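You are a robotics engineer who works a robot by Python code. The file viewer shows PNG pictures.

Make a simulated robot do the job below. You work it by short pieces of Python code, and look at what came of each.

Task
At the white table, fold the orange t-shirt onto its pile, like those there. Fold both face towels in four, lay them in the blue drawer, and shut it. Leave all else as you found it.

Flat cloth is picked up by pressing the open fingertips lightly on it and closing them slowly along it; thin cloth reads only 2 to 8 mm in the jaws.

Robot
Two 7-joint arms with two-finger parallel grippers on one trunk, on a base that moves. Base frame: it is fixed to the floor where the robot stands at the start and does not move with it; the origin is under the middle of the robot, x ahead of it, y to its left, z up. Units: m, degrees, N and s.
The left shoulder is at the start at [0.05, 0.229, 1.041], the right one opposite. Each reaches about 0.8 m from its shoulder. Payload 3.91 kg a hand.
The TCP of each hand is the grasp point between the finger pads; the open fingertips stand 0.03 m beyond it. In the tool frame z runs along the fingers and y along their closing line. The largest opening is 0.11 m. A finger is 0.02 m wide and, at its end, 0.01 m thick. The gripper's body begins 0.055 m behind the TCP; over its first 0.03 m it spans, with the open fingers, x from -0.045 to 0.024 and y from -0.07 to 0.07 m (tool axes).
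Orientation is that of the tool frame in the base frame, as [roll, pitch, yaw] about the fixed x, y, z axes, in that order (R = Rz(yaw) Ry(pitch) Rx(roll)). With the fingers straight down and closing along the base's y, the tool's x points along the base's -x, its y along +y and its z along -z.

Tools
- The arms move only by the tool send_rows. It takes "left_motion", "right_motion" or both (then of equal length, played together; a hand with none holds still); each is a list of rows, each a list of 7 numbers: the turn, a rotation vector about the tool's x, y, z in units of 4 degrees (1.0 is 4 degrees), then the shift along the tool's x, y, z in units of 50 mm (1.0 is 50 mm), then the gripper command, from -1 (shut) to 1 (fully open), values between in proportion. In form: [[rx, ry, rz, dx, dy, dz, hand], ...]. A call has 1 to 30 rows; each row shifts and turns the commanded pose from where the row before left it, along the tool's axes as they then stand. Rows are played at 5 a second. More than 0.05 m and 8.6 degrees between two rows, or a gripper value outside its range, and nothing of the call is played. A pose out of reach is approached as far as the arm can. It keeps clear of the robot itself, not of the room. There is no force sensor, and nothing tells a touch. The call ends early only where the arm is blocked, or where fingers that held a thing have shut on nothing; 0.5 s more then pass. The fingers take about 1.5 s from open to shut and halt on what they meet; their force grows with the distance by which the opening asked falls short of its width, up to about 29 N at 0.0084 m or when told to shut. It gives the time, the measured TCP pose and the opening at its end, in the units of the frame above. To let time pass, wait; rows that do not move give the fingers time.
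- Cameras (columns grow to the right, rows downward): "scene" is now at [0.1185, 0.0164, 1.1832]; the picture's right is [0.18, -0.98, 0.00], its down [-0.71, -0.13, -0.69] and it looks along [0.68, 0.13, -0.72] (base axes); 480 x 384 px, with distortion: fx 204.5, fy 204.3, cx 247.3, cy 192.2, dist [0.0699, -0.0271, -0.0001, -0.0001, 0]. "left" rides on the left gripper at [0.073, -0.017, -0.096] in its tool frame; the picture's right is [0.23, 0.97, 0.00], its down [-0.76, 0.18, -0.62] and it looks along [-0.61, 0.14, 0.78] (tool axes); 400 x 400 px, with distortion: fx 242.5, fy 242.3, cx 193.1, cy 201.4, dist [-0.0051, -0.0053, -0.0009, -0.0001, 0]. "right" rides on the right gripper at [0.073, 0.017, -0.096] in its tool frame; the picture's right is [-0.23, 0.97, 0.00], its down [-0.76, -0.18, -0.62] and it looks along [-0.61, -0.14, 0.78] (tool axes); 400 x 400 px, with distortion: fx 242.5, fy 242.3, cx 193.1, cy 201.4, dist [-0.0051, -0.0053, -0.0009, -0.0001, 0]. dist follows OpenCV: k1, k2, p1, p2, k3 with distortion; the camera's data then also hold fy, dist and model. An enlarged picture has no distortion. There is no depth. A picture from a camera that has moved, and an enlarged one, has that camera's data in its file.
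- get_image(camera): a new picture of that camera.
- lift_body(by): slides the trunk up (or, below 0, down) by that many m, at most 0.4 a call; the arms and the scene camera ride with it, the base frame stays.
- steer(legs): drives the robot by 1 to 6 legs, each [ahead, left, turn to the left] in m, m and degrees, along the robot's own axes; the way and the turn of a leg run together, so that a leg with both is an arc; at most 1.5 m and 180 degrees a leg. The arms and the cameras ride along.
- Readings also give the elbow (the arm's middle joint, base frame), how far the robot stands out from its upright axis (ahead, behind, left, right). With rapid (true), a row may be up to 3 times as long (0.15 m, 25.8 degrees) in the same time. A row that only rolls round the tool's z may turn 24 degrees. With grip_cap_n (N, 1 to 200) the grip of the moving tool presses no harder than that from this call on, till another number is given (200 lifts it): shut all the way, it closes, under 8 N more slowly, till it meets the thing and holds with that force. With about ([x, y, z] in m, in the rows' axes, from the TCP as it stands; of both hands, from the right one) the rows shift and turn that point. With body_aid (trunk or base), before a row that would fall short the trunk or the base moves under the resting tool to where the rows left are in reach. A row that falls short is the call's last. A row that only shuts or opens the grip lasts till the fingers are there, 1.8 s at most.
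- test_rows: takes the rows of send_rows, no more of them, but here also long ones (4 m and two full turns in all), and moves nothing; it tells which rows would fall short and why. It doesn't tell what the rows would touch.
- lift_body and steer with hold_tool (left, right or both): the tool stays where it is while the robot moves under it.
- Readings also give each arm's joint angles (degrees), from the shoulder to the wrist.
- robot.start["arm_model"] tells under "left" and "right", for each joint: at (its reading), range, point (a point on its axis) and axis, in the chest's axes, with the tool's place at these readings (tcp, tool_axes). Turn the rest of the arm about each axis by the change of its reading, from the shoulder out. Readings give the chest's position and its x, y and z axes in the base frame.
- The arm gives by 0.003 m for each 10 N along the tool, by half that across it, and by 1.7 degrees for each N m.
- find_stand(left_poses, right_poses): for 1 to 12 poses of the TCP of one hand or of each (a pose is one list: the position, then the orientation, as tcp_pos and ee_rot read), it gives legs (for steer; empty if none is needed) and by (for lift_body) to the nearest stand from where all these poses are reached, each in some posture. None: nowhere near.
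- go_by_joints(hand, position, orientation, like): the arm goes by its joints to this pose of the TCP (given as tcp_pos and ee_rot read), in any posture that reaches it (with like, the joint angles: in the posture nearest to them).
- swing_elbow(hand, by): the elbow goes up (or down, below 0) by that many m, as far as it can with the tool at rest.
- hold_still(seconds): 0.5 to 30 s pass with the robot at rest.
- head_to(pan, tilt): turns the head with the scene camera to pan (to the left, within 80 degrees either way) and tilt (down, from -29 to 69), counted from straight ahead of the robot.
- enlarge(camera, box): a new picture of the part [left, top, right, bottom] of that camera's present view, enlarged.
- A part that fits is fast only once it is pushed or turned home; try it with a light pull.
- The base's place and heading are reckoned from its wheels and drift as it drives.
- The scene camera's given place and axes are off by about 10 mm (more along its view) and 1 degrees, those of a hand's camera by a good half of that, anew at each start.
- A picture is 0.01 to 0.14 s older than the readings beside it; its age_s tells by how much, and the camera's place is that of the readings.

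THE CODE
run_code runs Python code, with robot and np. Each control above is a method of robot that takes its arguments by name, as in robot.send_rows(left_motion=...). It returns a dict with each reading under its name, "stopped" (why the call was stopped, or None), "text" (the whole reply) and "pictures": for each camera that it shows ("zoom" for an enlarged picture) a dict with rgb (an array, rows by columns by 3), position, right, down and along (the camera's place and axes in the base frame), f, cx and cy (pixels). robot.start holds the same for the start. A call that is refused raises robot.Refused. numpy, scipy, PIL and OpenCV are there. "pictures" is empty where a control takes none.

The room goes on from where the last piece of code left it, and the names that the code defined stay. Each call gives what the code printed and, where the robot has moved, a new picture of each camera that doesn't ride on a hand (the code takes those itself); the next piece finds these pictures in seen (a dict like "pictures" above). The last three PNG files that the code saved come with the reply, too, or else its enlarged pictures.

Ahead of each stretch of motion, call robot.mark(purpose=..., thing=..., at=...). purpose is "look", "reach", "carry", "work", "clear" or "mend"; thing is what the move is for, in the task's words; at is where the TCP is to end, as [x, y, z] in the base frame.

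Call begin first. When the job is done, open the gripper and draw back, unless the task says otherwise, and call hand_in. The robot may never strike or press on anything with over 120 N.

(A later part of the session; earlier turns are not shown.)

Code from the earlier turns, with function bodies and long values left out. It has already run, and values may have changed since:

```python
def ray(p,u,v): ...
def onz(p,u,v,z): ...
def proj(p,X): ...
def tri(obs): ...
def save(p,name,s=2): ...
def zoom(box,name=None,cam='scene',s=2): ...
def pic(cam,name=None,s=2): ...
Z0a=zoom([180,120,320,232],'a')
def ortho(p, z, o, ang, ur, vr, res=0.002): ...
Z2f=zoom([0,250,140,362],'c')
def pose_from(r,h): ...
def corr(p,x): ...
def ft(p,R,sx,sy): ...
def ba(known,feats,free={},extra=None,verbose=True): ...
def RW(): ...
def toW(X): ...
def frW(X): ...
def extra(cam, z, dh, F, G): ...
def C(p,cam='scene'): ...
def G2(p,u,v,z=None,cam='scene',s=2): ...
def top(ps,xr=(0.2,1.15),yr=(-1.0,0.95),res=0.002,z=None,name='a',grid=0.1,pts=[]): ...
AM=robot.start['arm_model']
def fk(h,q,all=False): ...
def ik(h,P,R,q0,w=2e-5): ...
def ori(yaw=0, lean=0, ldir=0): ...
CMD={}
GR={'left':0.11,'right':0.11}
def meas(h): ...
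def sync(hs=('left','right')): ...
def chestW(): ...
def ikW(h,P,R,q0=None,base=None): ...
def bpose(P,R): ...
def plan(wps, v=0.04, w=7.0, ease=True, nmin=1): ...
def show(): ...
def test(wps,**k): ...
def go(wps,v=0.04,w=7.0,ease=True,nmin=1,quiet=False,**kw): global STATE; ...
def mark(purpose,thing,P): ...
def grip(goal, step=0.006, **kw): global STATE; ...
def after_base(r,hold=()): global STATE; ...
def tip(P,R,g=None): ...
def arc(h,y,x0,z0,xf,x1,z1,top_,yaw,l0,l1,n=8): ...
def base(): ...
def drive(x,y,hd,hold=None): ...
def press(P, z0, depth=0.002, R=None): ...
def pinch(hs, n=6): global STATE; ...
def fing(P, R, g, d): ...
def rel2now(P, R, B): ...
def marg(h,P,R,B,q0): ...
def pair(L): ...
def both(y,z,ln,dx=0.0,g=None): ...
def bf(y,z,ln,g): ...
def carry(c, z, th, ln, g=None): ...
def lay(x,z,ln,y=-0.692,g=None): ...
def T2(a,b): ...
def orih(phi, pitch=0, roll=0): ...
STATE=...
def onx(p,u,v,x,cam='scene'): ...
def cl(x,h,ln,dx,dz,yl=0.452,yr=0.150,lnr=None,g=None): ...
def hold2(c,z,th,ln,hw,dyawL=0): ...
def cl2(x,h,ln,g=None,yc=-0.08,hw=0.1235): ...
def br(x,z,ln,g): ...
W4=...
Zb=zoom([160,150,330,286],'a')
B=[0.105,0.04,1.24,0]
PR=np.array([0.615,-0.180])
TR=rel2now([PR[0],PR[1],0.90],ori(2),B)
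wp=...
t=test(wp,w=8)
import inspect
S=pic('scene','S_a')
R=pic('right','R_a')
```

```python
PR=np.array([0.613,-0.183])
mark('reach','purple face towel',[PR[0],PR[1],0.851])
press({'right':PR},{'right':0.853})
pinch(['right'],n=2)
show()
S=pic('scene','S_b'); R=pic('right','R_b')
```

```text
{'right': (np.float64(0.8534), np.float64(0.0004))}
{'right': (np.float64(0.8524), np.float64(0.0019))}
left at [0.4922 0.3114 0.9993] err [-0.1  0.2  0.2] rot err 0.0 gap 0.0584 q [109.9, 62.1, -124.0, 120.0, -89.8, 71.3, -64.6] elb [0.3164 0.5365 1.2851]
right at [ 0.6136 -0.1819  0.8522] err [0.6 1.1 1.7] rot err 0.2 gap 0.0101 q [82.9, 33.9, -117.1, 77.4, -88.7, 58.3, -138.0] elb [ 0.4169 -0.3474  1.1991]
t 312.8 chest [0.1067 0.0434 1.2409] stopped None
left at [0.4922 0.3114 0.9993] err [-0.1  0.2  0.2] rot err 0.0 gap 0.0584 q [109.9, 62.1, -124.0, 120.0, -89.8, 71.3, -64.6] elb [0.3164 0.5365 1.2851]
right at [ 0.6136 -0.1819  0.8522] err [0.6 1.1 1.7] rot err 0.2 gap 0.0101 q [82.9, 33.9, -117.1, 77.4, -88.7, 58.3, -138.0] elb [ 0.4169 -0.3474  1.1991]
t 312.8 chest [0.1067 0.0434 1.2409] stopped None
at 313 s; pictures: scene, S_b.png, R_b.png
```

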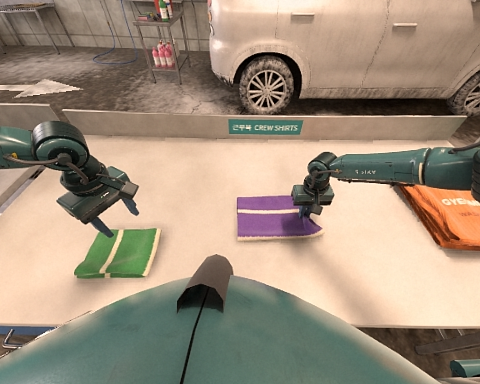

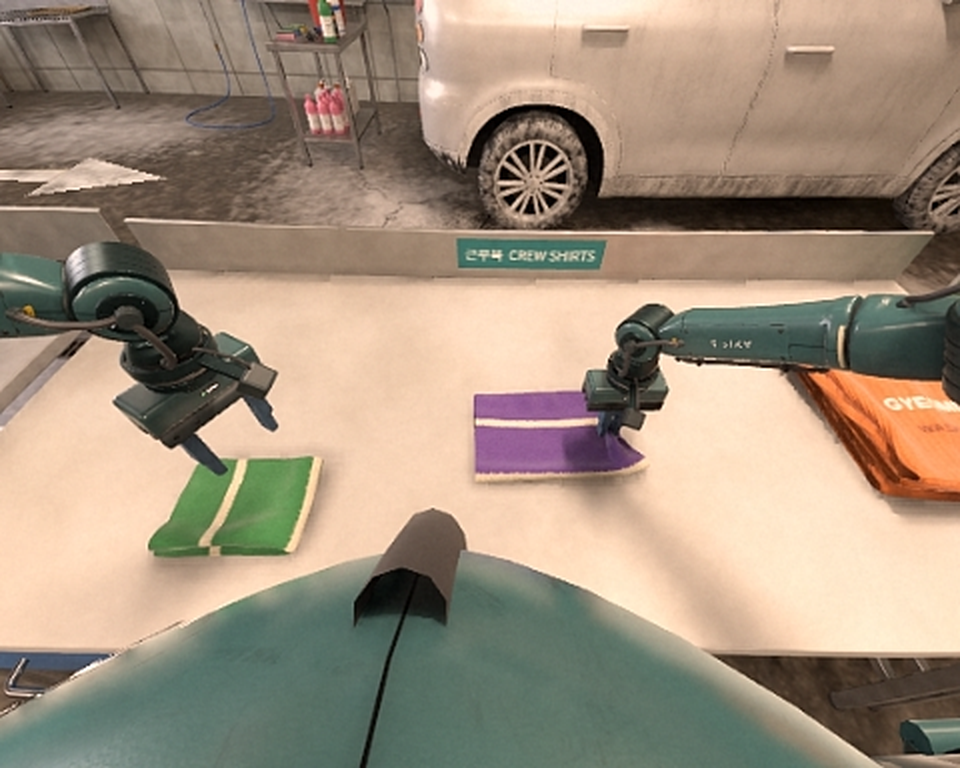

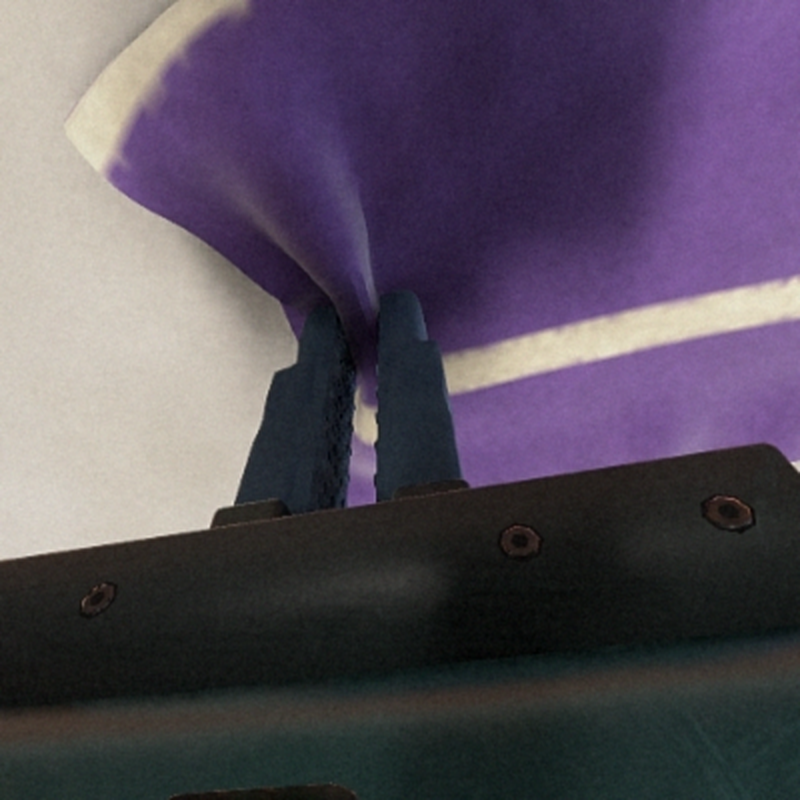

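```python
Z=zoom([225,180,335,255],'Z_b','scene')
for uv in [(474,394),(475,480),(560,478),(648,464)]:
    print(uv,G2(S,*uv,0.824,'scene'))
print(CMD['right'],GR)
```

```text
(474, 394) [0.6954 0.0473 0.824 ]
(475, 480) [0.5216 0.0424 0.824 ]
(560, 478) [ 0.5249 -0.0897  0.824 ]
(648, 464) [ 0.5503 -0.233   0.824 ]
(array([ 0.613 , -0.183 ,  0.8505]), array([[-0.9995, -0.0314, -0.0053],
       [-0.0314,  0.9995,  0.0033],
       [ 0.0052,  0.0035, -1.    ]])) {'left': 0.06, 'right': 0.0}
at 313 s; pictures: Z_b.png
```

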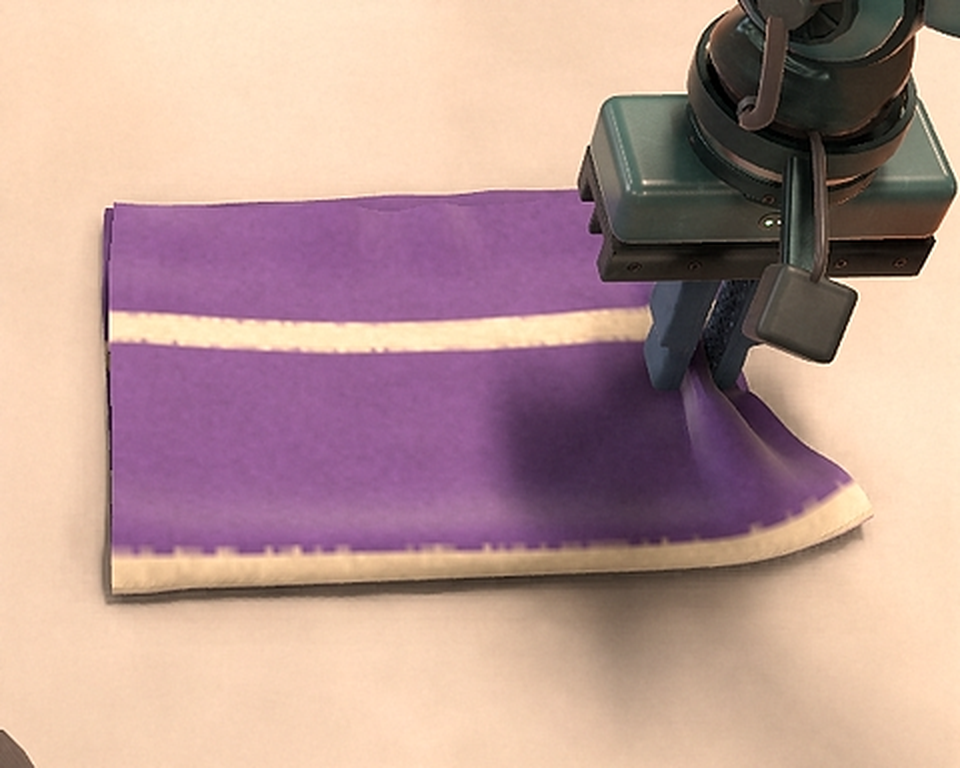

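```python
arc=[(0.613,-0.176,0.846,3),(0.612,-0.158,0.874,10),(0.611,-0.125,0.893,20),(0.610,-0.087,0.896,28),(0.609,-0.052,0.885,34),(0.608,-0.031,0.870,38),(0.608,-0.024,0.860,39)]
wp={'right':[tip([x,y,z],ori(2,l,-90),0.0) for x,y,z,l in arc]}
t=test(wp,0.022,5.0); print(t[:400])
if 'every row' in t:
    mark('work','purple face towel',wp['right'][-1][0])
    go(wp,0.022,5.0)
    S=pic('scene','S_c'); R=pic('right','R_c'); Z=zoom([215,170,335,260],'Z_c','scene')
```

```text
Traceback (most recent call last):
  File "code100", line 3, in <module>
    t=test(wp,0.022,5.0); print(t[:400])
TypeError: test() takes 1 positional argument but 3 were given
at 313 s; pictures: none, as the robot has not moved
```

```python
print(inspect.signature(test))
t=test(wp,v=0.022,w=5.0); print(t[:400])
if 'every row' in t:
    mark('work','purple face towel',wp['right'][-1][0])
    go(wp,0.022,5.0)
    S=pic('scene','S_c'); R=pic('right','R_c'); Z=zoom([215,170,335,260],'Z_c','scene')
```

```text
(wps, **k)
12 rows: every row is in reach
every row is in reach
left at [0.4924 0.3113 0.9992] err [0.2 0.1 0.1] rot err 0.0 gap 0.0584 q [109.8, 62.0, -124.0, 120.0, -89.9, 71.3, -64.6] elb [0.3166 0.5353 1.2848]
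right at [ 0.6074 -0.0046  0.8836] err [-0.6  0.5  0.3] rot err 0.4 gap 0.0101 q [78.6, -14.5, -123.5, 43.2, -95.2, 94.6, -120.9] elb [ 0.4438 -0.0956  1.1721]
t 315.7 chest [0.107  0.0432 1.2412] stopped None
at 318 s; pictures: scene, S_c.png, R_c.png, Z_c.png
```

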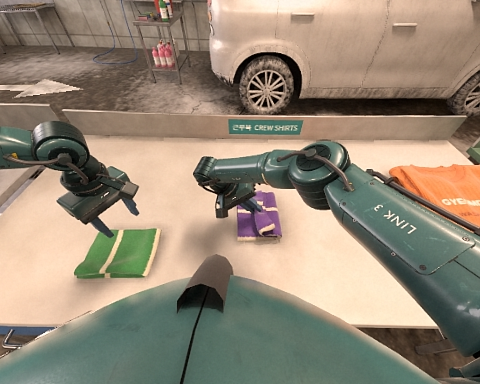

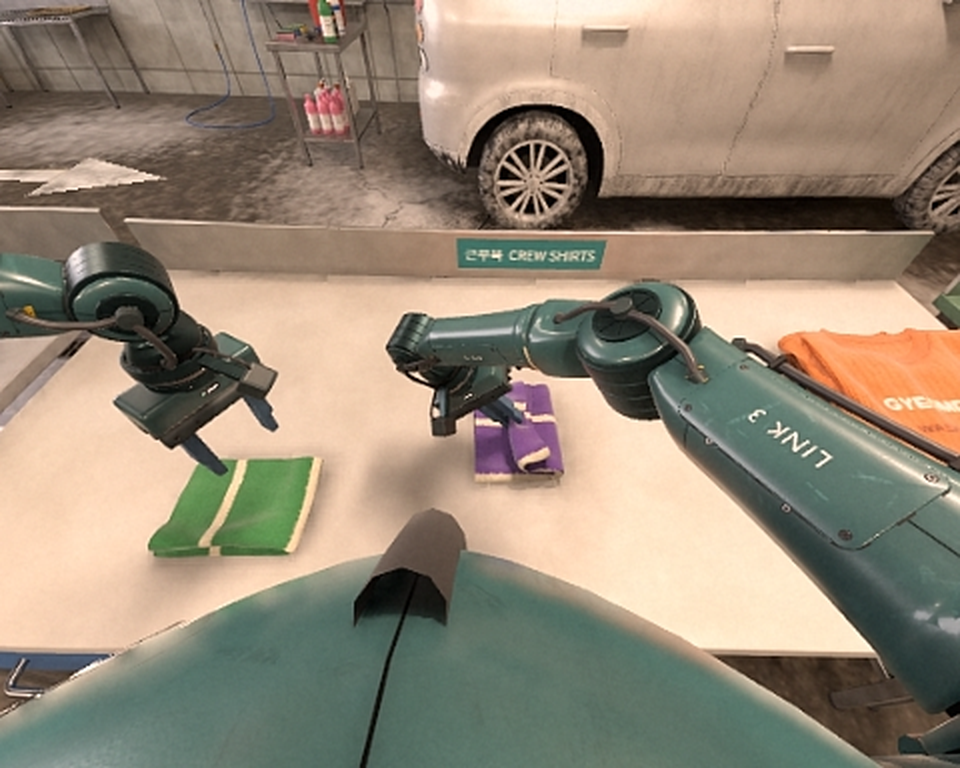

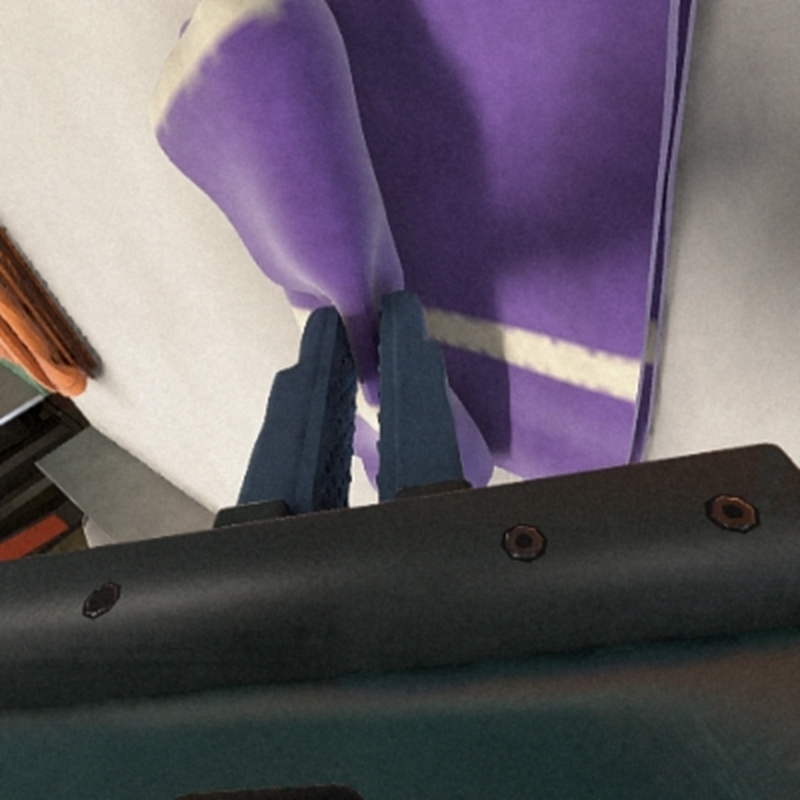

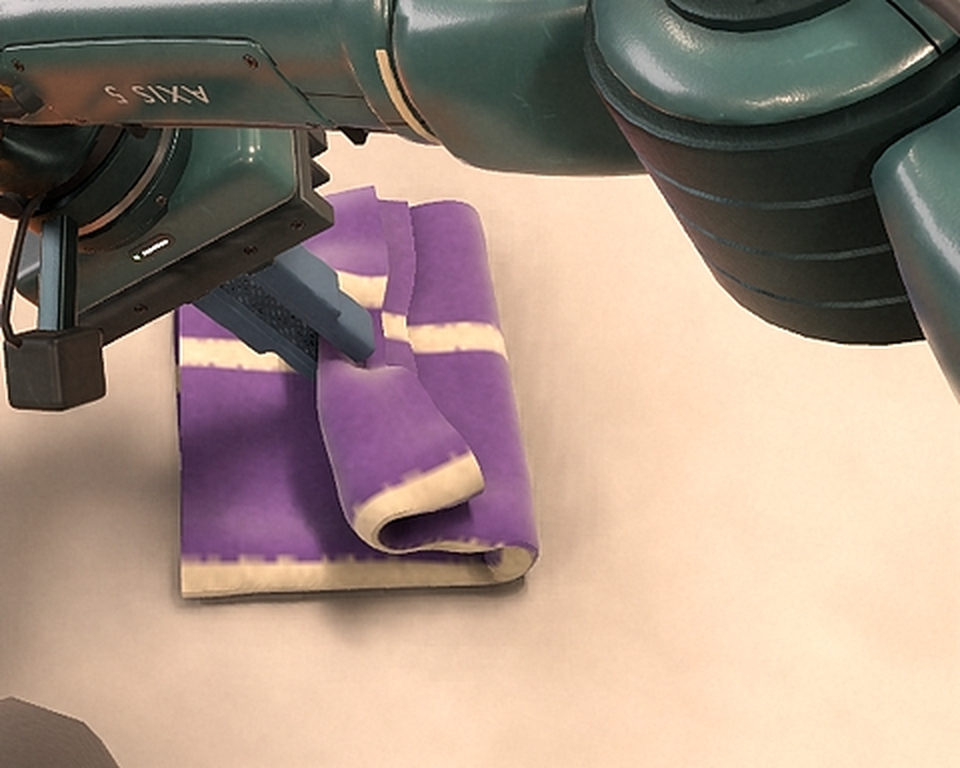

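```python
print(G2(S,563,474,0.826,'scene'),G2(S,558,400,0.826,'scene'),G2(S,475,481,0.822,'scene'))
wp={'right':[tip([0.608,-0.022,0.862],ori(2,36,-90),0.022),tip([0.608,-0.020,0.868],ori(2,30,-90),0.045),tip([0.608,-0.022,0.885],ori(2,20,-90),0.07),tip([0.608,-0.035,0.915],ori(2,8,-90),0.08)]}
t=test(wp,v=0.014,w=5.0); print(t[:300])
if 'every row' in t:
    mark('clear','purple face towel',wp['right'][-1][0])
    go(wp,0.014,4.5)
    S=pic('scene','S_d'); R=pic('right','R_d'); Z=zoom([215,170,335,260],'Z_d','scene')
```

```text
[ 0.531 -0.095  0.826] [ 0.6802 -0.105   0.826 ] [0.5213 0.0422 0.822 ]
9 rows: every row is in reach
every row is in reach
left at [0.4924 0.3113 0.9992] err [0.2 0.1 0.1] rot err 0.0 gap 0.0584 q [109.8, 62.1, -124.0, 120.0, -89.9, 71.3, -64.6] elb [0.3164 0.5364 1.285 ]
right at [ 0.6077 -0.0308  0.9451] err [-0.3  0.1  0.4] rot err 0.3 gap 0.0784 q [89.5, 13.9, -109.7, 77.8, -90.1, 77.8, -118.2] elb [ 0.4598 -0.2457  1.232 ]
t 323.2 chest [0.1072 0.0431 1.2412] stopped None
at 323 s; pictures: scene, S_d.png, R_d.png, Z_d.png
```

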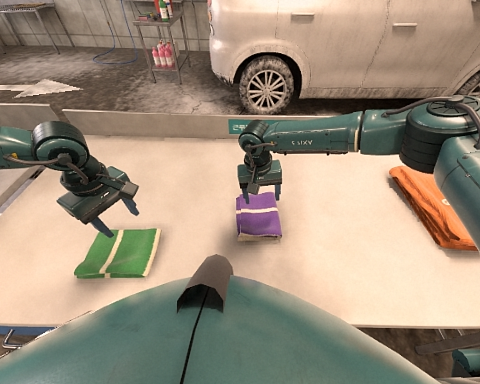

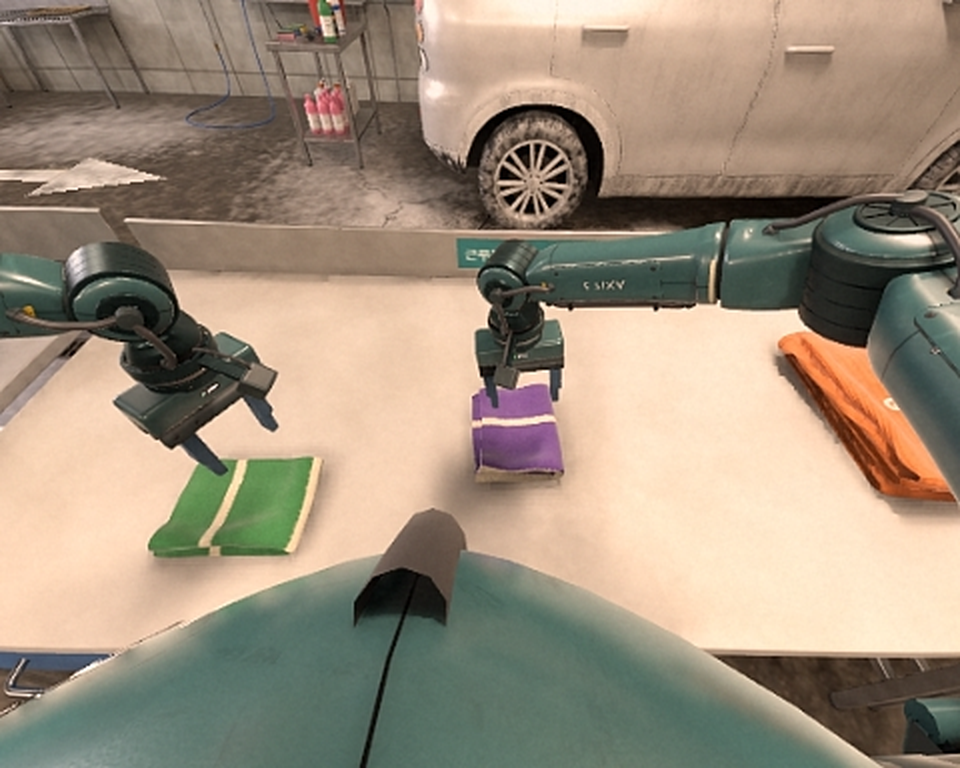

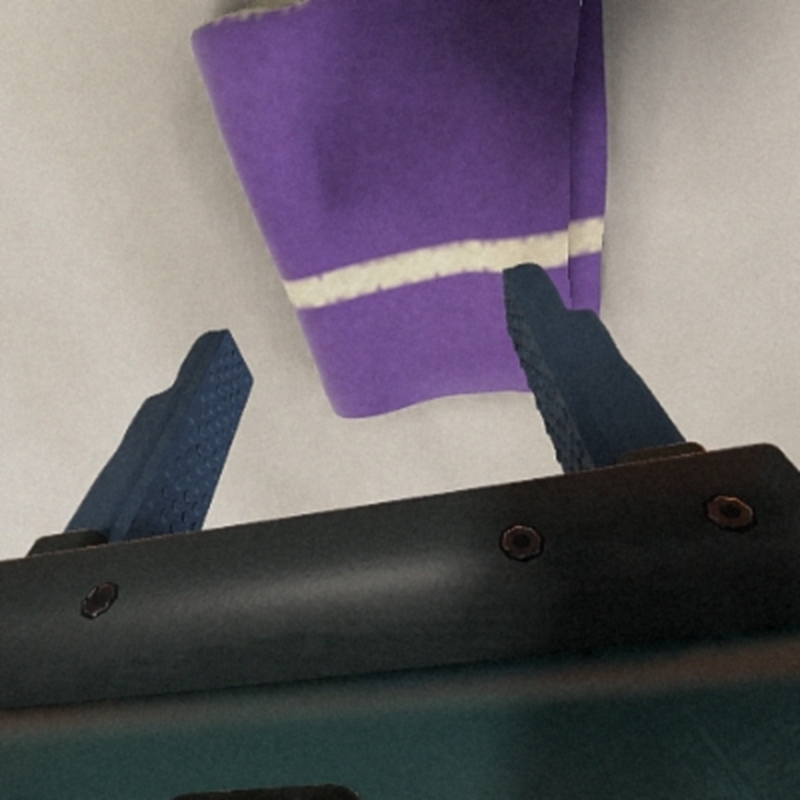

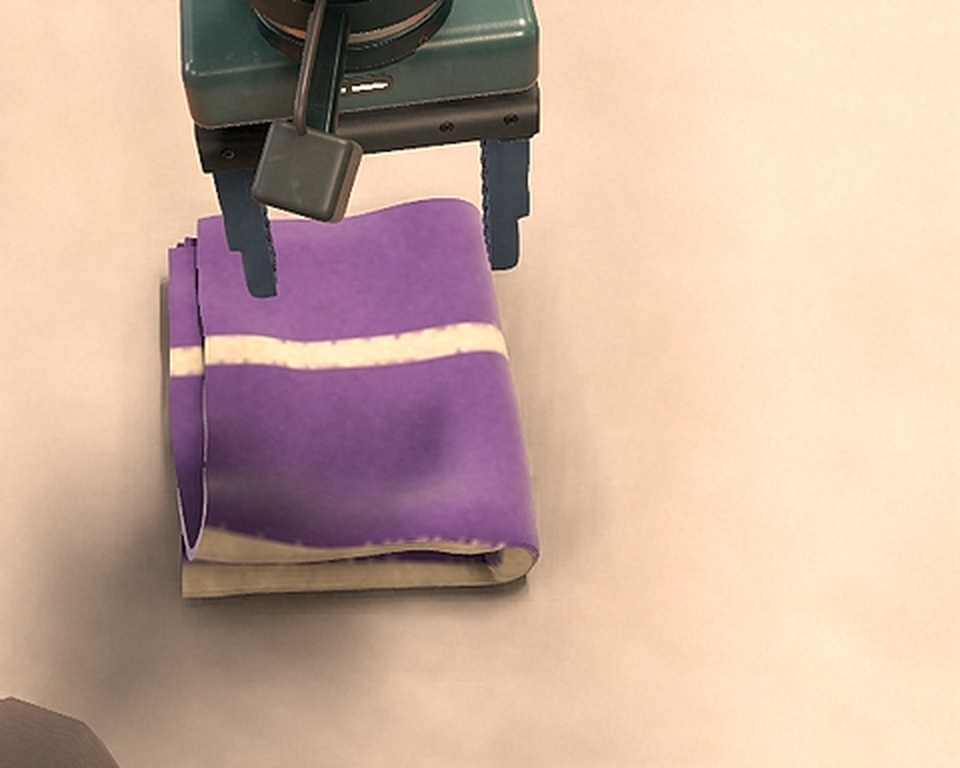

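```python
import os
print(os.getcwd()); print(sorted(os.listdir('.'))[:400])
r=robot.get_image(camera='left'); print(r['text'][:2500]); print(r.keys())
from PIL import Image
for n in ['Z0a','Z2f','L0']:
    try:
        Image.open(n+'.png').save('old_'+n+'.png')
    except Exception as e: print(n,e)
```

```text
/workdir/runs/start0
['.link', '.mark', '.new', '.shown', 'R_a.png', 'R_b.png', 'R_c.png', 'R_d.png', 'S_a.png', 'S_b.png', 'S_c.png', 'S_d.png', 'Z_b.png', 'Z_c.png', 'Z_d.png', 'a.png', 'b.png', 'c.png', 'left.png', 'now.json', 'pics', 'printed.txt', 'right.png', 'top_a.png', 'z.png']
taken
dict_keys(['stopped', 'text', 'taken', 'pictures'])
Z0a [Errno 2] No such file or directory: 'Z0a.png'
Z2f [Errno 2] No such file or directory: 'Z2f.png'
L0 [Errno 2] No such file or directory: 'L0.png'
at 323 s; pictures: none, as the robot has not moved
```

```python
for n in ['Z0a','Z2f','L0']:
    p=globals().get(n)
    if p is not None:
        im=Image.fromarray(np.asarray(p['rgb']).astype('uint8')); im.resize((im.width*2,im.height*2),Image.LANCZOS).save('old_'+n+'.png')
        print(n,p['position'],p['f'])
print(type(STATE)); 
try: print(STATE['r']['text'])
except Exception as e: print(e, STATE.keys())
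```

```text
Z0a [0.1185 0.0164 1.1832] 705.0
Z2f [ 0.1943 -0.333   1.38  ] 716.6
L0 [0.441  0.2497 1.0117] 242.5
<class 'dict'>
'r' dict_keys(['stopped', 'text', 't', 'left_tcp_pos', 'left_ee_rot', 'left_finger_gap', 'left_joint angles', 'left_elbow', 'right_tcp_pos', 'right_ee_rot', 'right_finger_gap', 'right_joint angles', 'right_elbow', "right joints allow a turn about the tool's z of", 'trunk travel left (down, up)', 'robot x, y, heading', 'stands out', 'chest position', 'chest axes', 'head pan, tilt', 'pictures'])
at 323 s; pictures: old_Z0a.png, old_Z2f.png, old_L0.png
```

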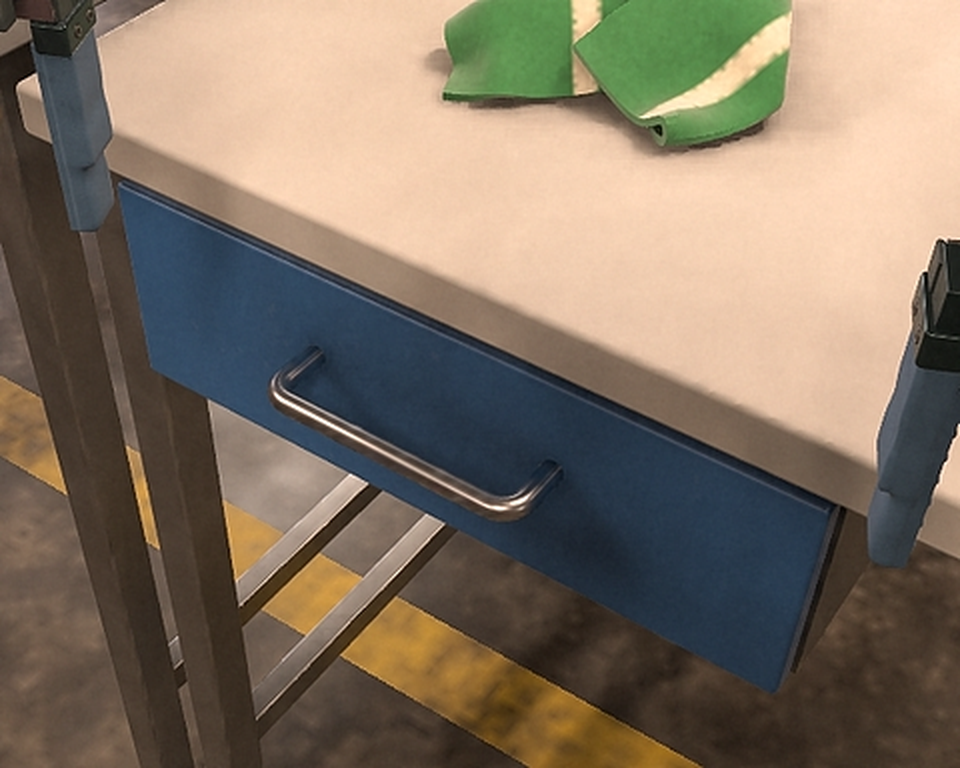

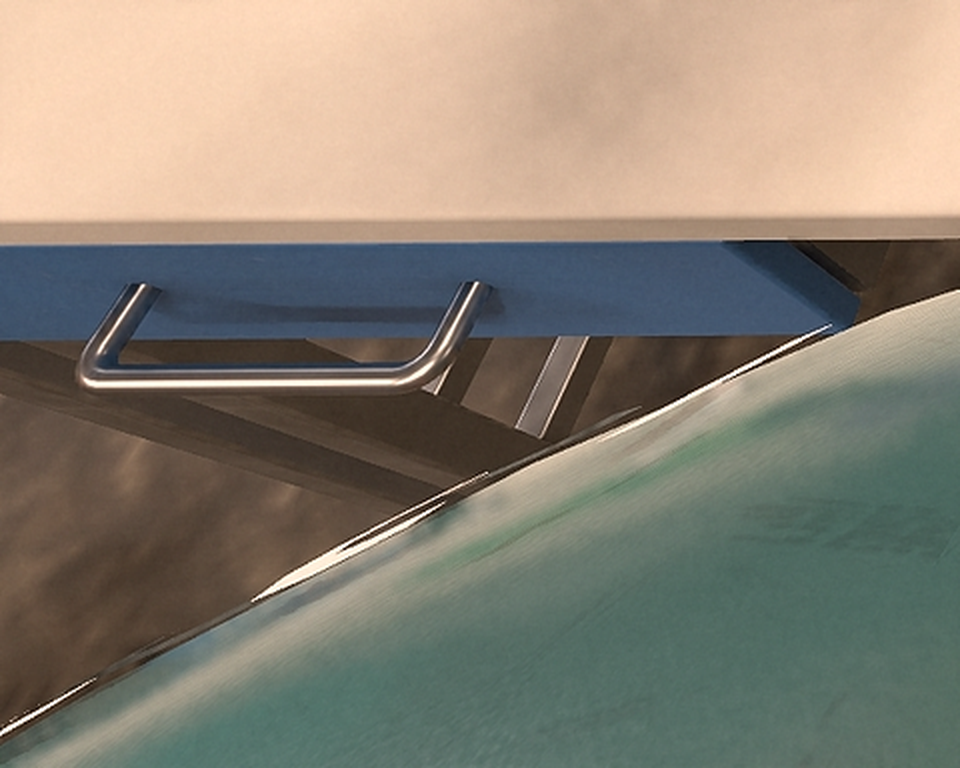

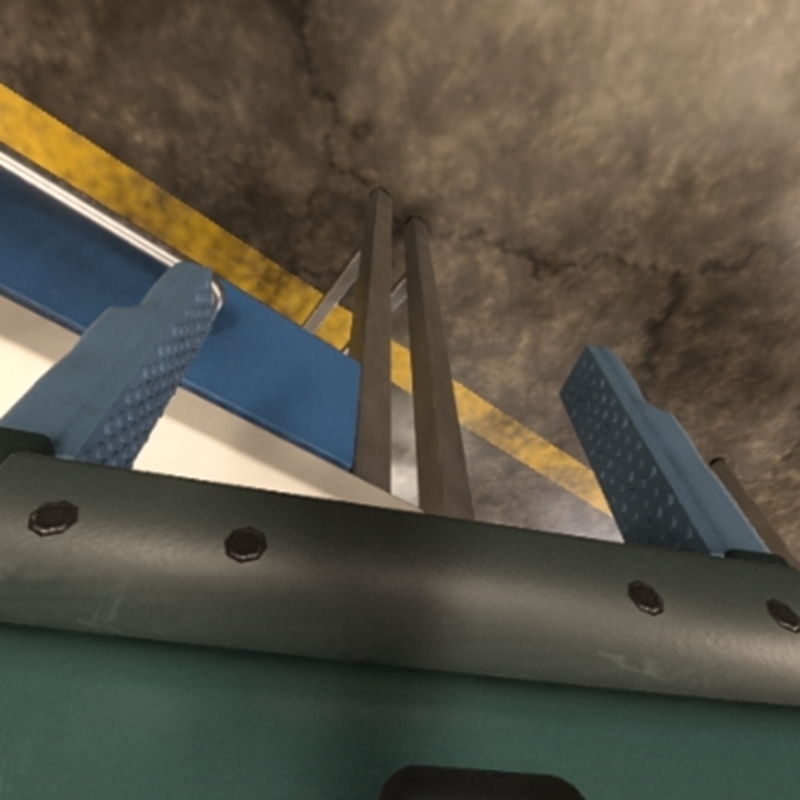

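```python
print(STATE['text'][-900:])
np.set_printoptions(precision=4,suppress=True)
# handle roots, corners
print('left root',T2((Z0a,317,353),(Z2f,144,288)))
print('right root',T2((Z0a,553,468),(Z2f,478,286)))
print('left corner',T2((Z0a,279,400),(Z2f,90,379)))
print('right corner',T2((Z0a,512,512),(Z2f,420,376)))
print('panel bottom right',T2((Z0a,778,692),(Z2f,832,334)))
for x in (0.315,0.325):
    print(x,[onx(Z0a,*uv,x,'scene') for uv in [(120,185),(152,370),(778,692),(830,512),(317,353),(553,468)]])
Zh=zoom([0,300,80,364],'Z_h','scene')
```

```text
t: 323.2
left_tcp_pos: [0.6649, -0.2048, 0.9992]
left_ee_rot: [180.0, -0.2, -144.9]
left_finger_gap: 0.0584
left_joint angles: [109.8, 62.1, -124.0, 120.0, -89.9, 71.3, -64.6]
left_elbow: [0.5981, 0.073, 1.285]
right_tcp_pos: [0.6279, -0.5639, 0.9451]
right_ee_rot: [-171.8, -0.1, 157.5]
right_finger_gap: 0.0784
right_joint angles: [89.5, 13.9, -109.7, 77.8, -90.1, 77.8, -118.2]
right_elbow: [0.4042, -0.6981, 1.232]
right joints allow a turn about the tool's z of: [290.0, -50.0]
trunk travel left (down, up): [-0.461, 0.042]
robot x, y, heading: [0.2036, -0.291, -24.9]
stands out: [0.55, 0.3, 0.57, 0.35]
chest position: [0.2031, -0.2891, 1.2412]
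chest axes: [[0.9055, -0.4244, 0.0], [0.4244, 0.9055, 0.0], [0.0, 0.0, 1.0]]
head pan, tilt: [0.0, 47.9]
left root (array([0.2923, 0.6134, 0.7457]), 0.0014)
right root (array([0.294 , 0.4785, 0.7443]), 0.0005)
left corner (array([0.2572, 0.6088, 0.7456]), 0.003)
right corner (array([0.2577, 0.4776, 0.7495]), 0.0018)
panel bottom right (array([0.2897, 0.353 , 0.6834]), 0.0031)
0.315 [array([0.315 , 0.7608, 0.7682]), array([0.315 , 0.7627, 0.6379]), array([0.315 , 0.3567, 0.6461]), array([0.315 , 0.3586, 0.7722]), array([0.315 , 0.6328, 0.718 ]), array([0.315 , 0.4895, 0.7195])]
0.325 [array([0.325 , 0.7727, 0.7578]), array([0.325 , 0.7747, 0.6244]), array([0.325 , 0.3588, 0.6327]), array([0.325 , 0.3608, 0.762 ]), array([0.325 , 0.6416, 0.7064]), array([0.325 , 0.4949, 0.7079])]
at 323 s; pictures: Z_h.png
```

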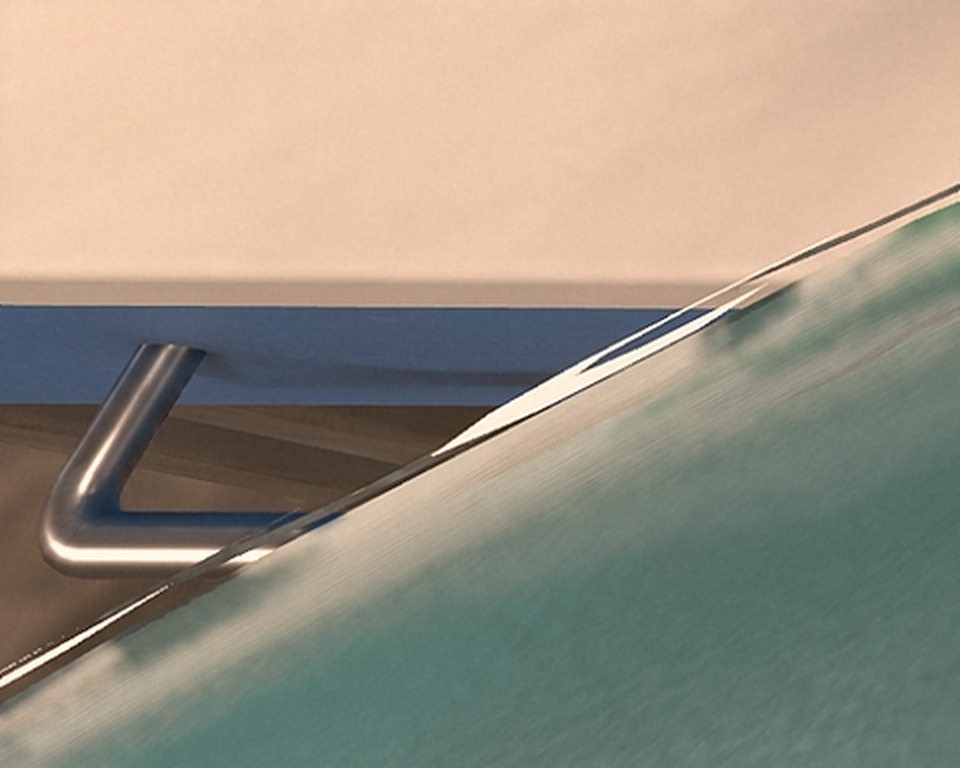

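```python
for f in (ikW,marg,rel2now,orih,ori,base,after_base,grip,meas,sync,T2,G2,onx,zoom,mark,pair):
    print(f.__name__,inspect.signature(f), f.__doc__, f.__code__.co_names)
print(orih(0,0,0)); print(orih(0,30,0)); print(orih(0,30,90)); print(ori(0,30,90))
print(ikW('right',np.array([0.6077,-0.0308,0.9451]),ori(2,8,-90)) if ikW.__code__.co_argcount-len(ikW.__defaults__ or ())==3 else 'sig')
```

```text
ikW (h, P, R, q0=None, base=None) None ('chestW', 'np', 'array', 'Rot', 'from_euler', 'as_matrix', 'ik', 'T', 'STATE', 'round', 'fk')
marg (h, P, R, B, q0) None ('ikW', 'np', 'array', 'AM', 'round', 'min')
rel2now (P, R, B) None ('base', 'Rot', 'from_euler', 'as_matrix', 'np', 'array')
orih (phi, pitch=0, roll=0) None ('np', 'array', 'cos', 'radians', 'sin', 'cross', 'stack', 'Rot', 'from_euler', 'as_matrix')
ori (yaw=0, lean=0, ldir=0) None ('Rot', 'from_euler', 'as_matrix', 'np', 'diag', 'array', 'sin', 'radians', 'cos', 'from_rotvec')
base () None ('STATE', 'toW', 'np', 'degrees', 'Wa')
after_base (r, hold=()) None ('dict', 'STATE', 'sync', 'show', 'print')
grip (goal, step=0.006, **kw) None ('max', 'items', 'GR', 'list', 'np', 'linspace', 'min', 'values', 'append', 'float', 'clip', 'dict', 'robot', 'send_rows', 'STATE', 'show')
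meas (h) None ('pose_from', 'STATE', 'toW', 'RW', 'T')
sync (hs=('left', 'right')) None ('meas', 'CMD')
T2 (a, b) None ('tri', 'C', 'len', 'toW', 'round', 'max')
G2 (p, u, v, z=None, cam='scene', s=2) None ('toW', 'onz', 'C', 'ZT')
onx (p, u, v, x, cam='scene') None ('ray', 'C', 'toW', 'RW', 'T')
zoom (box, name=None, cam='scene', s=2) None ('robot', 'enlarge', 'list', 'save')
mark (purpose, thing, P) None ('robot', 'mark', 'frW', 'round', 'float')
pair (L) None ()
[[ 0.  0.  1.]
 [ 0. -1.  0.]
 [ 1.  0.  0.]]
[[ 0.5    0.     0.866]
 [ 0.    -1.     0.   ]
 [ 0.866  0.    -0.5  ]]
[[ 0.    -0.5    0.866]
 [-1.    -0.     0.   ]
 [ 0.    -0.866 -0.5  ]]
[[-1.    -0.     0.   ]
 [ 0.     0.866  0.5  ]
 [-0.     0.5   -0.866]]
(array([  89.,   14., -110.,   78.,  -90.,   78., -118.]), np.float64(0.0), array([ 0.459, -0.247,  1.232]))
at 323 s; pictures: none, as the robot has not moved
```

```python
qL=STATE['left_joint angles']; qR=STATE['right_joint angles']
print(marg('left',np.array([0.267,0.55,0.735]),orih(0,30,90),[0,0.13,1.24,60],qL))
for h in ('left','right'):
    print(h,[j['range'] for j in (AM[h]['joints'] if 'joints' in AM[h] else [])] or AM[h].keys())
```

```text
(29, array([  54.,   13., -118.,   55., -112.,  -17.,  -85.]))
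left dict_keys(['at', 'range', 'point', 'axis', 'slides', 'tcp', 'tool_axes'])
right dict_keys(['at', 'range', 'point', 'axis', 'slides', 'tcp', 'tool_axes'])
at 323 s; pictures: none, as the robot has not moved
```

```python
print(AM['left']['range'],AM['right']['range'])
q0L=[54,13,-118,55,-112,-17,-85]; q0R=[70,20,-115,70,-90,50,-100]
for B in ([0,0.13,1.24,60],[0.0,0.17,1.24,60],[0.0,0.15,1.14,60],[-0.03,0.15,1.14,50],[0.02,0.15,1.14,70],[0.02,0.15,1.24,70]):
    print('B',B)
    for roll in (90,-90):
        for pit in (15,30):
            print('  L',roll,pit,[marg('left',np.array([x,0.55,0.735]),orih(0,pit,roll),B,q0L) for x in (0.267,-0.07)])
    for nm,P,R_ in [('green',[0.485,0.29,0.855],ori(0,0,90)),('far',[0.14,0.57,0.70],ori(0,20,90)),('farhi',[0.14,0.68,0.87],ori(0,20,90)),('near',[0.14,0.43,0.70],ori(0,0,90)),('far90',[0.2,0.64,0.70],ori(90,15,90)),('far90hi',[0.05,0.64,0.87],ori(90,15,90))]:
        print('  R',nm,marg('right',np.array(P),R_,B,q0R))
```

```text
[[-66.0, 170.0], [-23.0, 147.0], [-147.0, 147.0], [2.0, 144.0], [-164.0, 164.0], [-115.0, 115.0], [-172.0, 172.0]] [[-66.0, 170.0], [-23.0, 147.0], [-147.0, 147.0], [2.0, 144.0], [-164.0, 164.0], [-115.0, 115.0], [-172.0, 172.0]]
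B [0, 0.13, 1.24, 60]
  L 90 15 [(28, array([  48.,    9., -119.,   41., -117.,  -39.,  -79.])), (19, array([  43.,   50., -128.,   67., -127.,  -63.,  -87.]))]
  L 90 30 [(30, array([  54.,   13., -117.,   55., -112.,  -17.,  -85.])), (15, array([  53.,   56., -132.,   81., -126.,  -41.,  -90.]))]
  L -90 15 [(30, array([ 25.,   7., -51.,  41., -34.,  33., -40.])), (2, array([  51.,   45., -145.,   67., -114.,  -70.,   89.]))]
  L -90 30 [(-91, array([  72.,   -3., -145.,   54., -163.,   -2., -171.])), (-196, array([  78.,   41., -146.,   90., -163.,   -2., -171.]))]
  R green (30, array([  81.,   66., -117.,  106., -105.,   58.,  -75.]))
  R far (12, array([  54.,  -11., -115.,   44., -126.,   40.,  -38.]))
  R farhi (2, array([  75.,  -21., -113.,   35.,  -96.,   51.,  -57.]))
  R near (24, array([  56.,    1., -116.,   72., -119.,   58.,  -32.]))
  R far90 (-25, array([  51.,  -22.,  -97.,    9., -109.,   38., -170.]))
  R far90hi (-10, array([  63.,  -22.,  -90.,   45., -125.,   67., -137.]))
B [0.0, 0.17, 1.24, 60]
  L 90 15 [(33, array([  45.,   11., -114.,   51., -113.,  -35.,  -91.])), (20, array([  41.,   52., -127.,   73., -126.,  -61.,  -94.]))]
  L 90 30 [(40, array([  44.,   17.,  -99.,   63., -112.,   -7., -103.])), (19, array([  48.,   58., -128.,   87., -123.,  -39.,  -98.]))]
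  L -90 15 [(31, array([ 20.,   8., -52.,  51., -36.,  27., -40.])), (2, array([  49.,   46., -145.,   73., -113.,  -68.,   82.]))]
  L -90 30 [(-93, array([  74.,   -4., -144.,   64., -163.,    8., -171.])), (-200, array([  79.,   37., -146.,  103., -163.,   20., -171.]))]
  R green (31, array([  79.,   73., -116.,  111., -108.,   58.,  -76.]))
  R far (20, array([  51.,   -3., -108.,   59., -140.,   47.,  -31.]))
  R farhi (12, array([  76.,  -11., -111.,   56., -107.,   53.,  -42.]))
  R near (30, array([  52.,    7., -114.,   81., -128.,   61.,  -27.]))
  R far90 (5, array([  54.,  -18., -118.,   20.,  -94.,   39., -161.]))
  R far90hi (2, array([  79.,  -21., -117.,   58., -101.,   57., -123.]))
B [0.0, 0.15, 1.14, 60]
  L 90 15 [(45, array([  51.,   26., -102.,   77., -105.,  -19., -105.])), (18, array([  57.,   69., -129.,   96., -133.,  -49.,  -90.]))]
  L 90 30 [(10, array([  78.,   14., -137.,   84.,  -58.,  -25., -120.])), (14, array([  66.,   74., -133.,  106., -136.,  -27.,  -87.]))]
  L -90 15 [(47, array([ 29.,  24., -67.,  77., -37.,  10., -17.])), (1, array([  68.,   64., -146.,   96., -124.,  -55.,   85.]))]
  L -90 30 [(-78, array([  89.,    5., -139.,   84., -163.,   12., -171.])), (-193, array([  93.,   45., -146.,  123., -163.,   34., -171.]))]
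  R green (26, array([  89.,   77., -107.,  118.,  -99.,   74.,  -78.]))
  R far (24, array([  63.,    1., -105.,   75., -133.,   58.,  -29.]))
  R farhi (12, array([  88.,  -11., -107.,   59.,  -97.,   60.,  -45.]))
  R near (32, array([  66.,    9., -112.,   96., -118.,   69.,  -23.]))
  R far90 (15, array([  72.,   -8., -118.,   48.,  -98.,   47., -144.]))
  R far90hi (3, array([  90.,  -20., -108.,   60.,  -94.,   65., -126.]))
B [-0.03, 0.15, 1.14, 50]
  L 90 15 [(42, array([  53.,   32., -105.,   81.,  -86.,  -25., -119.])), (21, array([  48.,   75., -126.,  100., -124.,  -53., -100.]))]
  L 90 30 [(7, array([  80.,   20., -140.,   88.,  -50.,  -31., -123.])), (24, array([  53.,   82., -123.,  110., -122.,  -29., -101.]))]
  L -90 15 [(-125, array([  87.,   16., -133.,   88., -163.,   18., -171.])), (-226, array([  94.,   61., -146.,  121., -163.,   20., -171.]))]
  L -90 30 [(-78, array([  89.,   14., -138.,   88., -163.,   18., -171.])), (-192, array([  91.,   49., -146.,  129., -163.,   47., -171.]))]
  R green (34, array([  94.,   60., -113.,  104.,  -93.,   71.,  -86.]))
  R far (15, array([  65.,   -8., -109.,   66., -125.,   52.,  -40.]))
  R farhi (1, array([  80.,  -22.,  -95.,   43., -105.,   65.,  -62.]))
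  R near (25, array([  68.,    2., -114.,   89., -113.,   66.,  -34.]))
  R far90 (-1, array([  60.,  -22.,  -94.,   24., -112.,   53., -168.]))
  R far90hi (-17, array([  75.,  -22.,  -90.,   59., -115.,   73., -137.]))
B [0.02, 0.15, 1.14, 70]
  L 90 15 [(35, array([  57.,   15., -112.,   71., -114.,  -22.,  -91.])), (11, array([  66.,   59., -136.,   91., -138.,  -49.,  -82.]))]
  L 90 30 [(18, array([  73.,   10., -129.,   78.,  -72.,  -15., -114.])), (1, array([  80.,   60., -146.,  101., -135.,  -30.,  -82.]))]
  L -90 15 [(40, array([ 35.,  17., -74.,  71., -38.,  15., -16.])), (53, array([ 21.,  65., -74.,  91.,   1.,  41., -54.]))]
  L -90 30 [(38, array([  61.,   16., -109.,   78.,  -23.,   -2.,   -1.])), (43, array([ 34.,  70., -86., 101., -14.,  24., -36.]))]
  R green (16, array([  80.,   94., -101.,  128., -103.,   73.,  -74.]))
  R far (25, array([  60.,   11., -102.,   84., -139.,   63.,  -21.]))
  R farhi (25, array([  89.,    2., -106.,   72., -103.,   62.,  -34.]))
  R near (37, array([  63.,   16., -110.,  102., -123.,   71.,  -14.]))
  R far90 (26, array([  76.,    4., -121.,   63., -104.,   45., -127.]))
  R far90hi (13, array([  92.,  -10., -110.,   71.,  -95.,   65., -115.]))
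B [0.02, 0.15, 1.24, 70]
  L 90 15 [(22, array([  48.,   -1., -125.,   36., -122.,  -40.,  -73.])), (15, array([  49.,   44., -132.,   64., -132.,  -61.,  -83.]))]
  L 90 30 [(21, array([  56.,    3., -126.,   51., -116.,  -19.,  -78.])), (10, array([  59.,   48., -137.,   79., -130.,  -40.,  -86.]))]
  L -90 15 [(23, array([ 27.,  -0., -56.,  36., -37.,  36., -40.])), (62, array([ 12.,  47., -62.,  64., -12.,  53., -53.]))]
  L -90 30 [(31, array([ 38.,   8., -83.,  51., -43.,  15.,  -9.])), (65, array([ 19.,  55., -72.,  79., -18.,  33., -42.]))]
  R green (26, array([  74.,   84., -114.,  118., -113.,   56.,  -69.]))
  R far (21, array([  50.,    4., -105.,   63., -143.,   50.,  -24.]))
  R farhi (21, array([  77.,   -2., -109.,   62., -111.,   55.,  -35.]))
  R near (35, array([  52.,   12., -112.,   84., -129.,   62.,  -21.]))
  R far90 (17, array([  60.,   -6., -121.,   35.,  -99.,   37., -143.]))
  R far90hi (9, array([  81.,  -14., -117.,   61., -101.,   57., -116.]))
at 323 s; pictures: none, as the robot has not moved
```

```python
print(robot.start.get('stands out'),robot.start.get('chest position'),robot.start.get('trunk travel left (down, up)'))
from scipy.spatial.transform import Rotation as Rot
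def orhd(pit,sw):
    # fingers toward +x, pitched down by pit, closing across the bar, swung about the closing line toward +y by sw
    R0=orih(0,pit,90)
    Ra=R0@Rot.from_euler('y',-sw,degrees=True).as_matrix()
    return Ra
print(orhd(20,20))
for B in ([-0.04,0.12,1.12,70],[-0.04,0.12,1.16,68],[-0.03,0.12,1.14,65],[-0.03,0.12,1.08,70]):
    print('B',B)
    for pit,sw in ((15,0),(15,20),(25,20),(0,20)):
        print('  L',pit,sw,[marg('left',np.array([x,0.55,0.735]),orhd(pit,sw),B,q0L) for x in (0.267,0.1,-0.07)])
    for nm,P,R_ in [('green',[0.485,0.29,0.855],ori(0,0,90)),('far',[0.14,0.57,0.70],ori(0,20,90)),('farhi',[0.14,0.68,0.87],ori(0,25,90)),('near',[0.14,0.43,0.70],ori(0,0,90)),('far90',[0.2,0.64,0.70],ori(90,15,90)),('far90hi',[0.05,0.64,0.87],ori(90,15,90))]:
        print('  R',nm,marg('right',np.array(P),R_,B,q0R))
```

```text
[0.56, 0.3, 0.51, 0.48] [-0.0, -0.0001, 1.0405] [-0.261, 0.242]
[[ 0.3214 -0.342   0.883 ]
 [-0.9397 -0.      0.342 ]
 [-0.117  -0.9397 -0.3214]]
B [-0.04, 0.12, 1.12, 70]
  L 15 0 [(27, array([  63.,    4., -118.,   57., -116.,  -24.,  -77.])), (28, array([  64.,   32., -119.,   84., -119.,  -28.,  -86.])), (14, array([  70.,   53., -133.,   92., -133.,  -43.,  -80.]))]
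  L 15 20 [(26, array([  61.,    3., -118.,   67.,  -53.,  -33., -139.])), (29, array([  60.,   32., -118.,   94.,  -68.,  -37., -139.])), (35, array([  50.,   60., -112.,  102., -106.,  -34., -115.]))]
  L 25 20 [(10, array([  76.,   -6., -137.,   71.,  -30.,  -36., -139.])), (9, array([  77.,   23., -138.,   98.,  -47.,  -43., -143.])), (30, array([  58.,   62., -117.,  108.,  -87.,  -26., -133.]))]
  L 0 20 [(26, array([  44.,    3.,  -96.,   55.,  -99.,  -33., -114.])), (46, array([  43.,   32., -101.,   84., -101.,  -40., -115.])), (34, array([  46.,   55., -113.,   92., -115.,  -54., -101.]))]
  R green (29, array([ 85.,  91., -99., 115., -96.,  77., -85.]))
  R far (33, array([  66.,   16., -103.,   83., -131.,   58.,  -28.]))
  R farhi (31, array([  90.,    8., -105.,   71., -104.,   58.,  -40.]))
  R near (36, array([  70.,   23., -111.,  102., -116.,   67.,  -23.]))
  R far90 (30, array([  76.,    8., -117.,   57.,  -97.,   46., -142.]))
  R far90hi (19, array([  93.,   -4., -108.,   69.,  -92.,   65., -125.]))
B [-0.04, 0.12, 1.16, 68]
  L 15 0 [(24, array([  59.,    1., -121.,   47., -118.,  -30.,  -74.])), (27, array([  60.,   30., -120.,   77., -120.,  -33.,  -86.])), (16, array([  62.,   51., -131.,   84., -131.,  -48.,  -82.]))]
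  L 15 20 [(27, array([  51.,    4., -107.,   58.,  -69.,  -28., -135.])), (37, array([  50.,   33., -110.,   86.,  -79.,  -34., -134.])), (34, array([  46.,   57., -113.,   94., -107.,  -40., -113.]))]
  L 25 20 [(15, array([  67.,   -2., -132.,   64.,  -37.,  -34., -140.])), (16, array([  67.,   26., -131.,   92.,  -53.,  -41., -143.])), (33, array([  50.,   59., -114.,  101.,  -93.,  -30., -128.]))]
  L 0 20 [(23, array([  42.,   -0., -101.,   43., -104.,  -40., -104.])), (45, array([  40.,   30., -102.,   75., -105.,  -45., -110.])), (34, array([  42.,   51., -113.,   83., -115.,  -59., -100.]))]
  R green (33, array([  84.,   85., -105.,  111.,  -99.,   70.,  -84.]))
  R far (32, array([  62.,   11., -104.,   74., -132.,   53.,  -31.]))
  R farhi (27, array([  86.,    4., -107.,   65., -106.,   55.,  -41.]))
  R near (35, array([  66.,   19., -112.,   94., -118.,   64.,  -26.]))
  R far90 (22, array([  70.,    1., -116.,   44.,  -95.,   44., -150.]))
  R far90hi (15, array([  89.,   -8., -111.,   63.,  -94.,   62., -127.]))
B [-0.03, 0.12, 1.14, 65]
  L 15 0 [(33, array([  60.,   11., -114.,   60., -114.,  -24.,  -84.])), (29, array([  60.,   38., -118.,   85., -118.,  -30.,  -90.])), (16, array([  64.,   59., -131.,   90., -133.,  -47.,  -83.]))]
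  L 15 20 [(32, array([  58.,   10., -115.,   69.,  -56.,  -36., -140.])), (33, array([  53.,   38., -114.,   94.,  -73.,  -38., -138.])), (33, array([  47.,   63., -114.,  100., -105.,  -42., -115.]))]
  L 25 20 [(12, array([  72.,    2., -135.,   74.,  -32.,  -39., -142.])), (13, array([  71.,   32., -134.,   99.,  -51.,  -44., -145.])), (31, array([  52.,   66., -116.,  106.,  -92.,  -31., -130.]))]
  L 0 20 [(32, array([  42.,    9.,  -96.,   58.,  -98.,  -37., -115.])), (45, array([  40.,   37., -102.,   83., -101.,  -45., -115.])), (33, array([  42.,   57., -114.,   89., -113.,  -61., -102.]))]
  R green (32, array([  88.,   81., -105.,  112.,  -97.,   74.,  -83.]))
  R far (30, array([  65.,    7., -105.,   74., -129.,   55.,  -32.]))
  R farhi (21, array([  88.,   -2., -107.,   62., -103.,   56.,  -44.]))
  R near (35, array([  69.,   15., -112.,   95., -115.,   66.,  -26.]))
  R far90 (20, array([  71.,   -3., -115.,   43.,  -94.,   46., -150.]))
  R far90hi (10, array([  90.,  -13., -109.,   59.,  -92.,   64., -130.]))
B [-0.03, 0.12, 1.08, 70]
  L 15 0 [(33, array([  66.,   10., -113.,   69., -113.,  -17.,  -83.])), (29, array([  68.,   38., -118.,   93., -118.,  -23.,  -87.])), (11, array([  78.,   59., -136.,   99., -136.,  -40.,  -76.]))]
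  L 15 20 [(22, array([  72.,    4., -125.,   77.,  -43.,  -39., -140.])), (22, array([  69.,   34., -125.,  102.,  -61.,  -40., -141.])), (34, array([  54.,   67., -112.,  110., -105.,  -30., -115.]))]
  L 25 20 [(6, array([  86.,   -5., -141.,   81.,  -24.,  -40., -136.])), (4, array([  86.,   24., -143.,  106.,  -43.,  -46., -142.])), (28, array([  65.,   68., -119.,  115.,  -83.,  -22., -136.]))]
  L 0 20 [(32, array([  47.,    9.,  -95.,   69.,  -86.,  -31., -127.])), (46, array([  46.,   38., -101.,   94.,  -95.,  -37., -122.])), (33, array([  51.,   61., -114.,  101., -115.,  -50., -102.]))]
  R green (26, array([ 88.,  92., -95., 118., -93.,  84., -84.]))
  R far (37, array([  71.,   17., -102.,   88., -127.,   62.,  -26.]))
  R farhi (30, array([  95.,    7., -105.,   72., -100.,   61.,  -40.]))
  R near (36, array([  76.,   23., -111.,  107., -111.,   70.,  -20.]))
  R far90 (31, array([  81.,    9., -116.,   64.,  -97.,   50., -138.]))
  R far90hi (19, array([  97.,   -4., -105.,   69.,  -90.,   69., -125.]))
at 323 s; pictures: none, as the robot has not moved
```

```python
print('stripe at loop',T2((R,290,295,'right'),(Z,504,343)))
print('stripe top end',T2((R,568,246,'right'),(Z,205,350)))
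print('far corner top',G2(Z,198,219,0.835),G2(Z,465,200,0.84))
for uv in [(197,50),(240,165),(285,280),(325,400)]:
    print([G2(R,*uv,z,'right')[:2] for z in (0.828,0.836)])
for uv in [(538,550),(520,420),(505,340),(487,240)]:
    print([G2(Z,*uv,z)[:2] for z in (0.828,0.836)])
print(G2(Z,183,598,0.818),G2(Z,170,250,0.828))
```

```text
stripe at loop (array([ 0.6321, -0.0937,  0.8323]), 0.0004)
stripe top end (array([0.6255, 0.0326, 0.8344]), 0.0015)
far corner top [0.6987 0.0376 0.835 ] [ 0.7062 -0.083   0.84  ]
[array([ 0.5347, -0.0992]), array([ 0.5348, -0.0953])]
[array([ 0.5745, -0.0982]), array([ 0.5731, -0.0944])]
[array([ 0.6265, -0.096 ]), array([ 0.6231, -0.0922])]
[array([ 0.701 , -0.0969]), array([ 0.6947, -0.0931])]
[array([ 0.535 , -0.0963]), array([ 0.5304, -0.0946])]
[array([ 0.5954, -0.0965]), array([ 0.59  , -0.0947])]
[array([ 0.6365, -0.0949]), array([ 0.6306, -0.0932])]
[array([ 0.6927, -0.0931]), array([ 0.686 , -0.0914])]
[0.5202 0.0416 0.818 ] [0.6864 0.05   0.828 ]
at 323 s; pictures: none, as the robot has not moved
```

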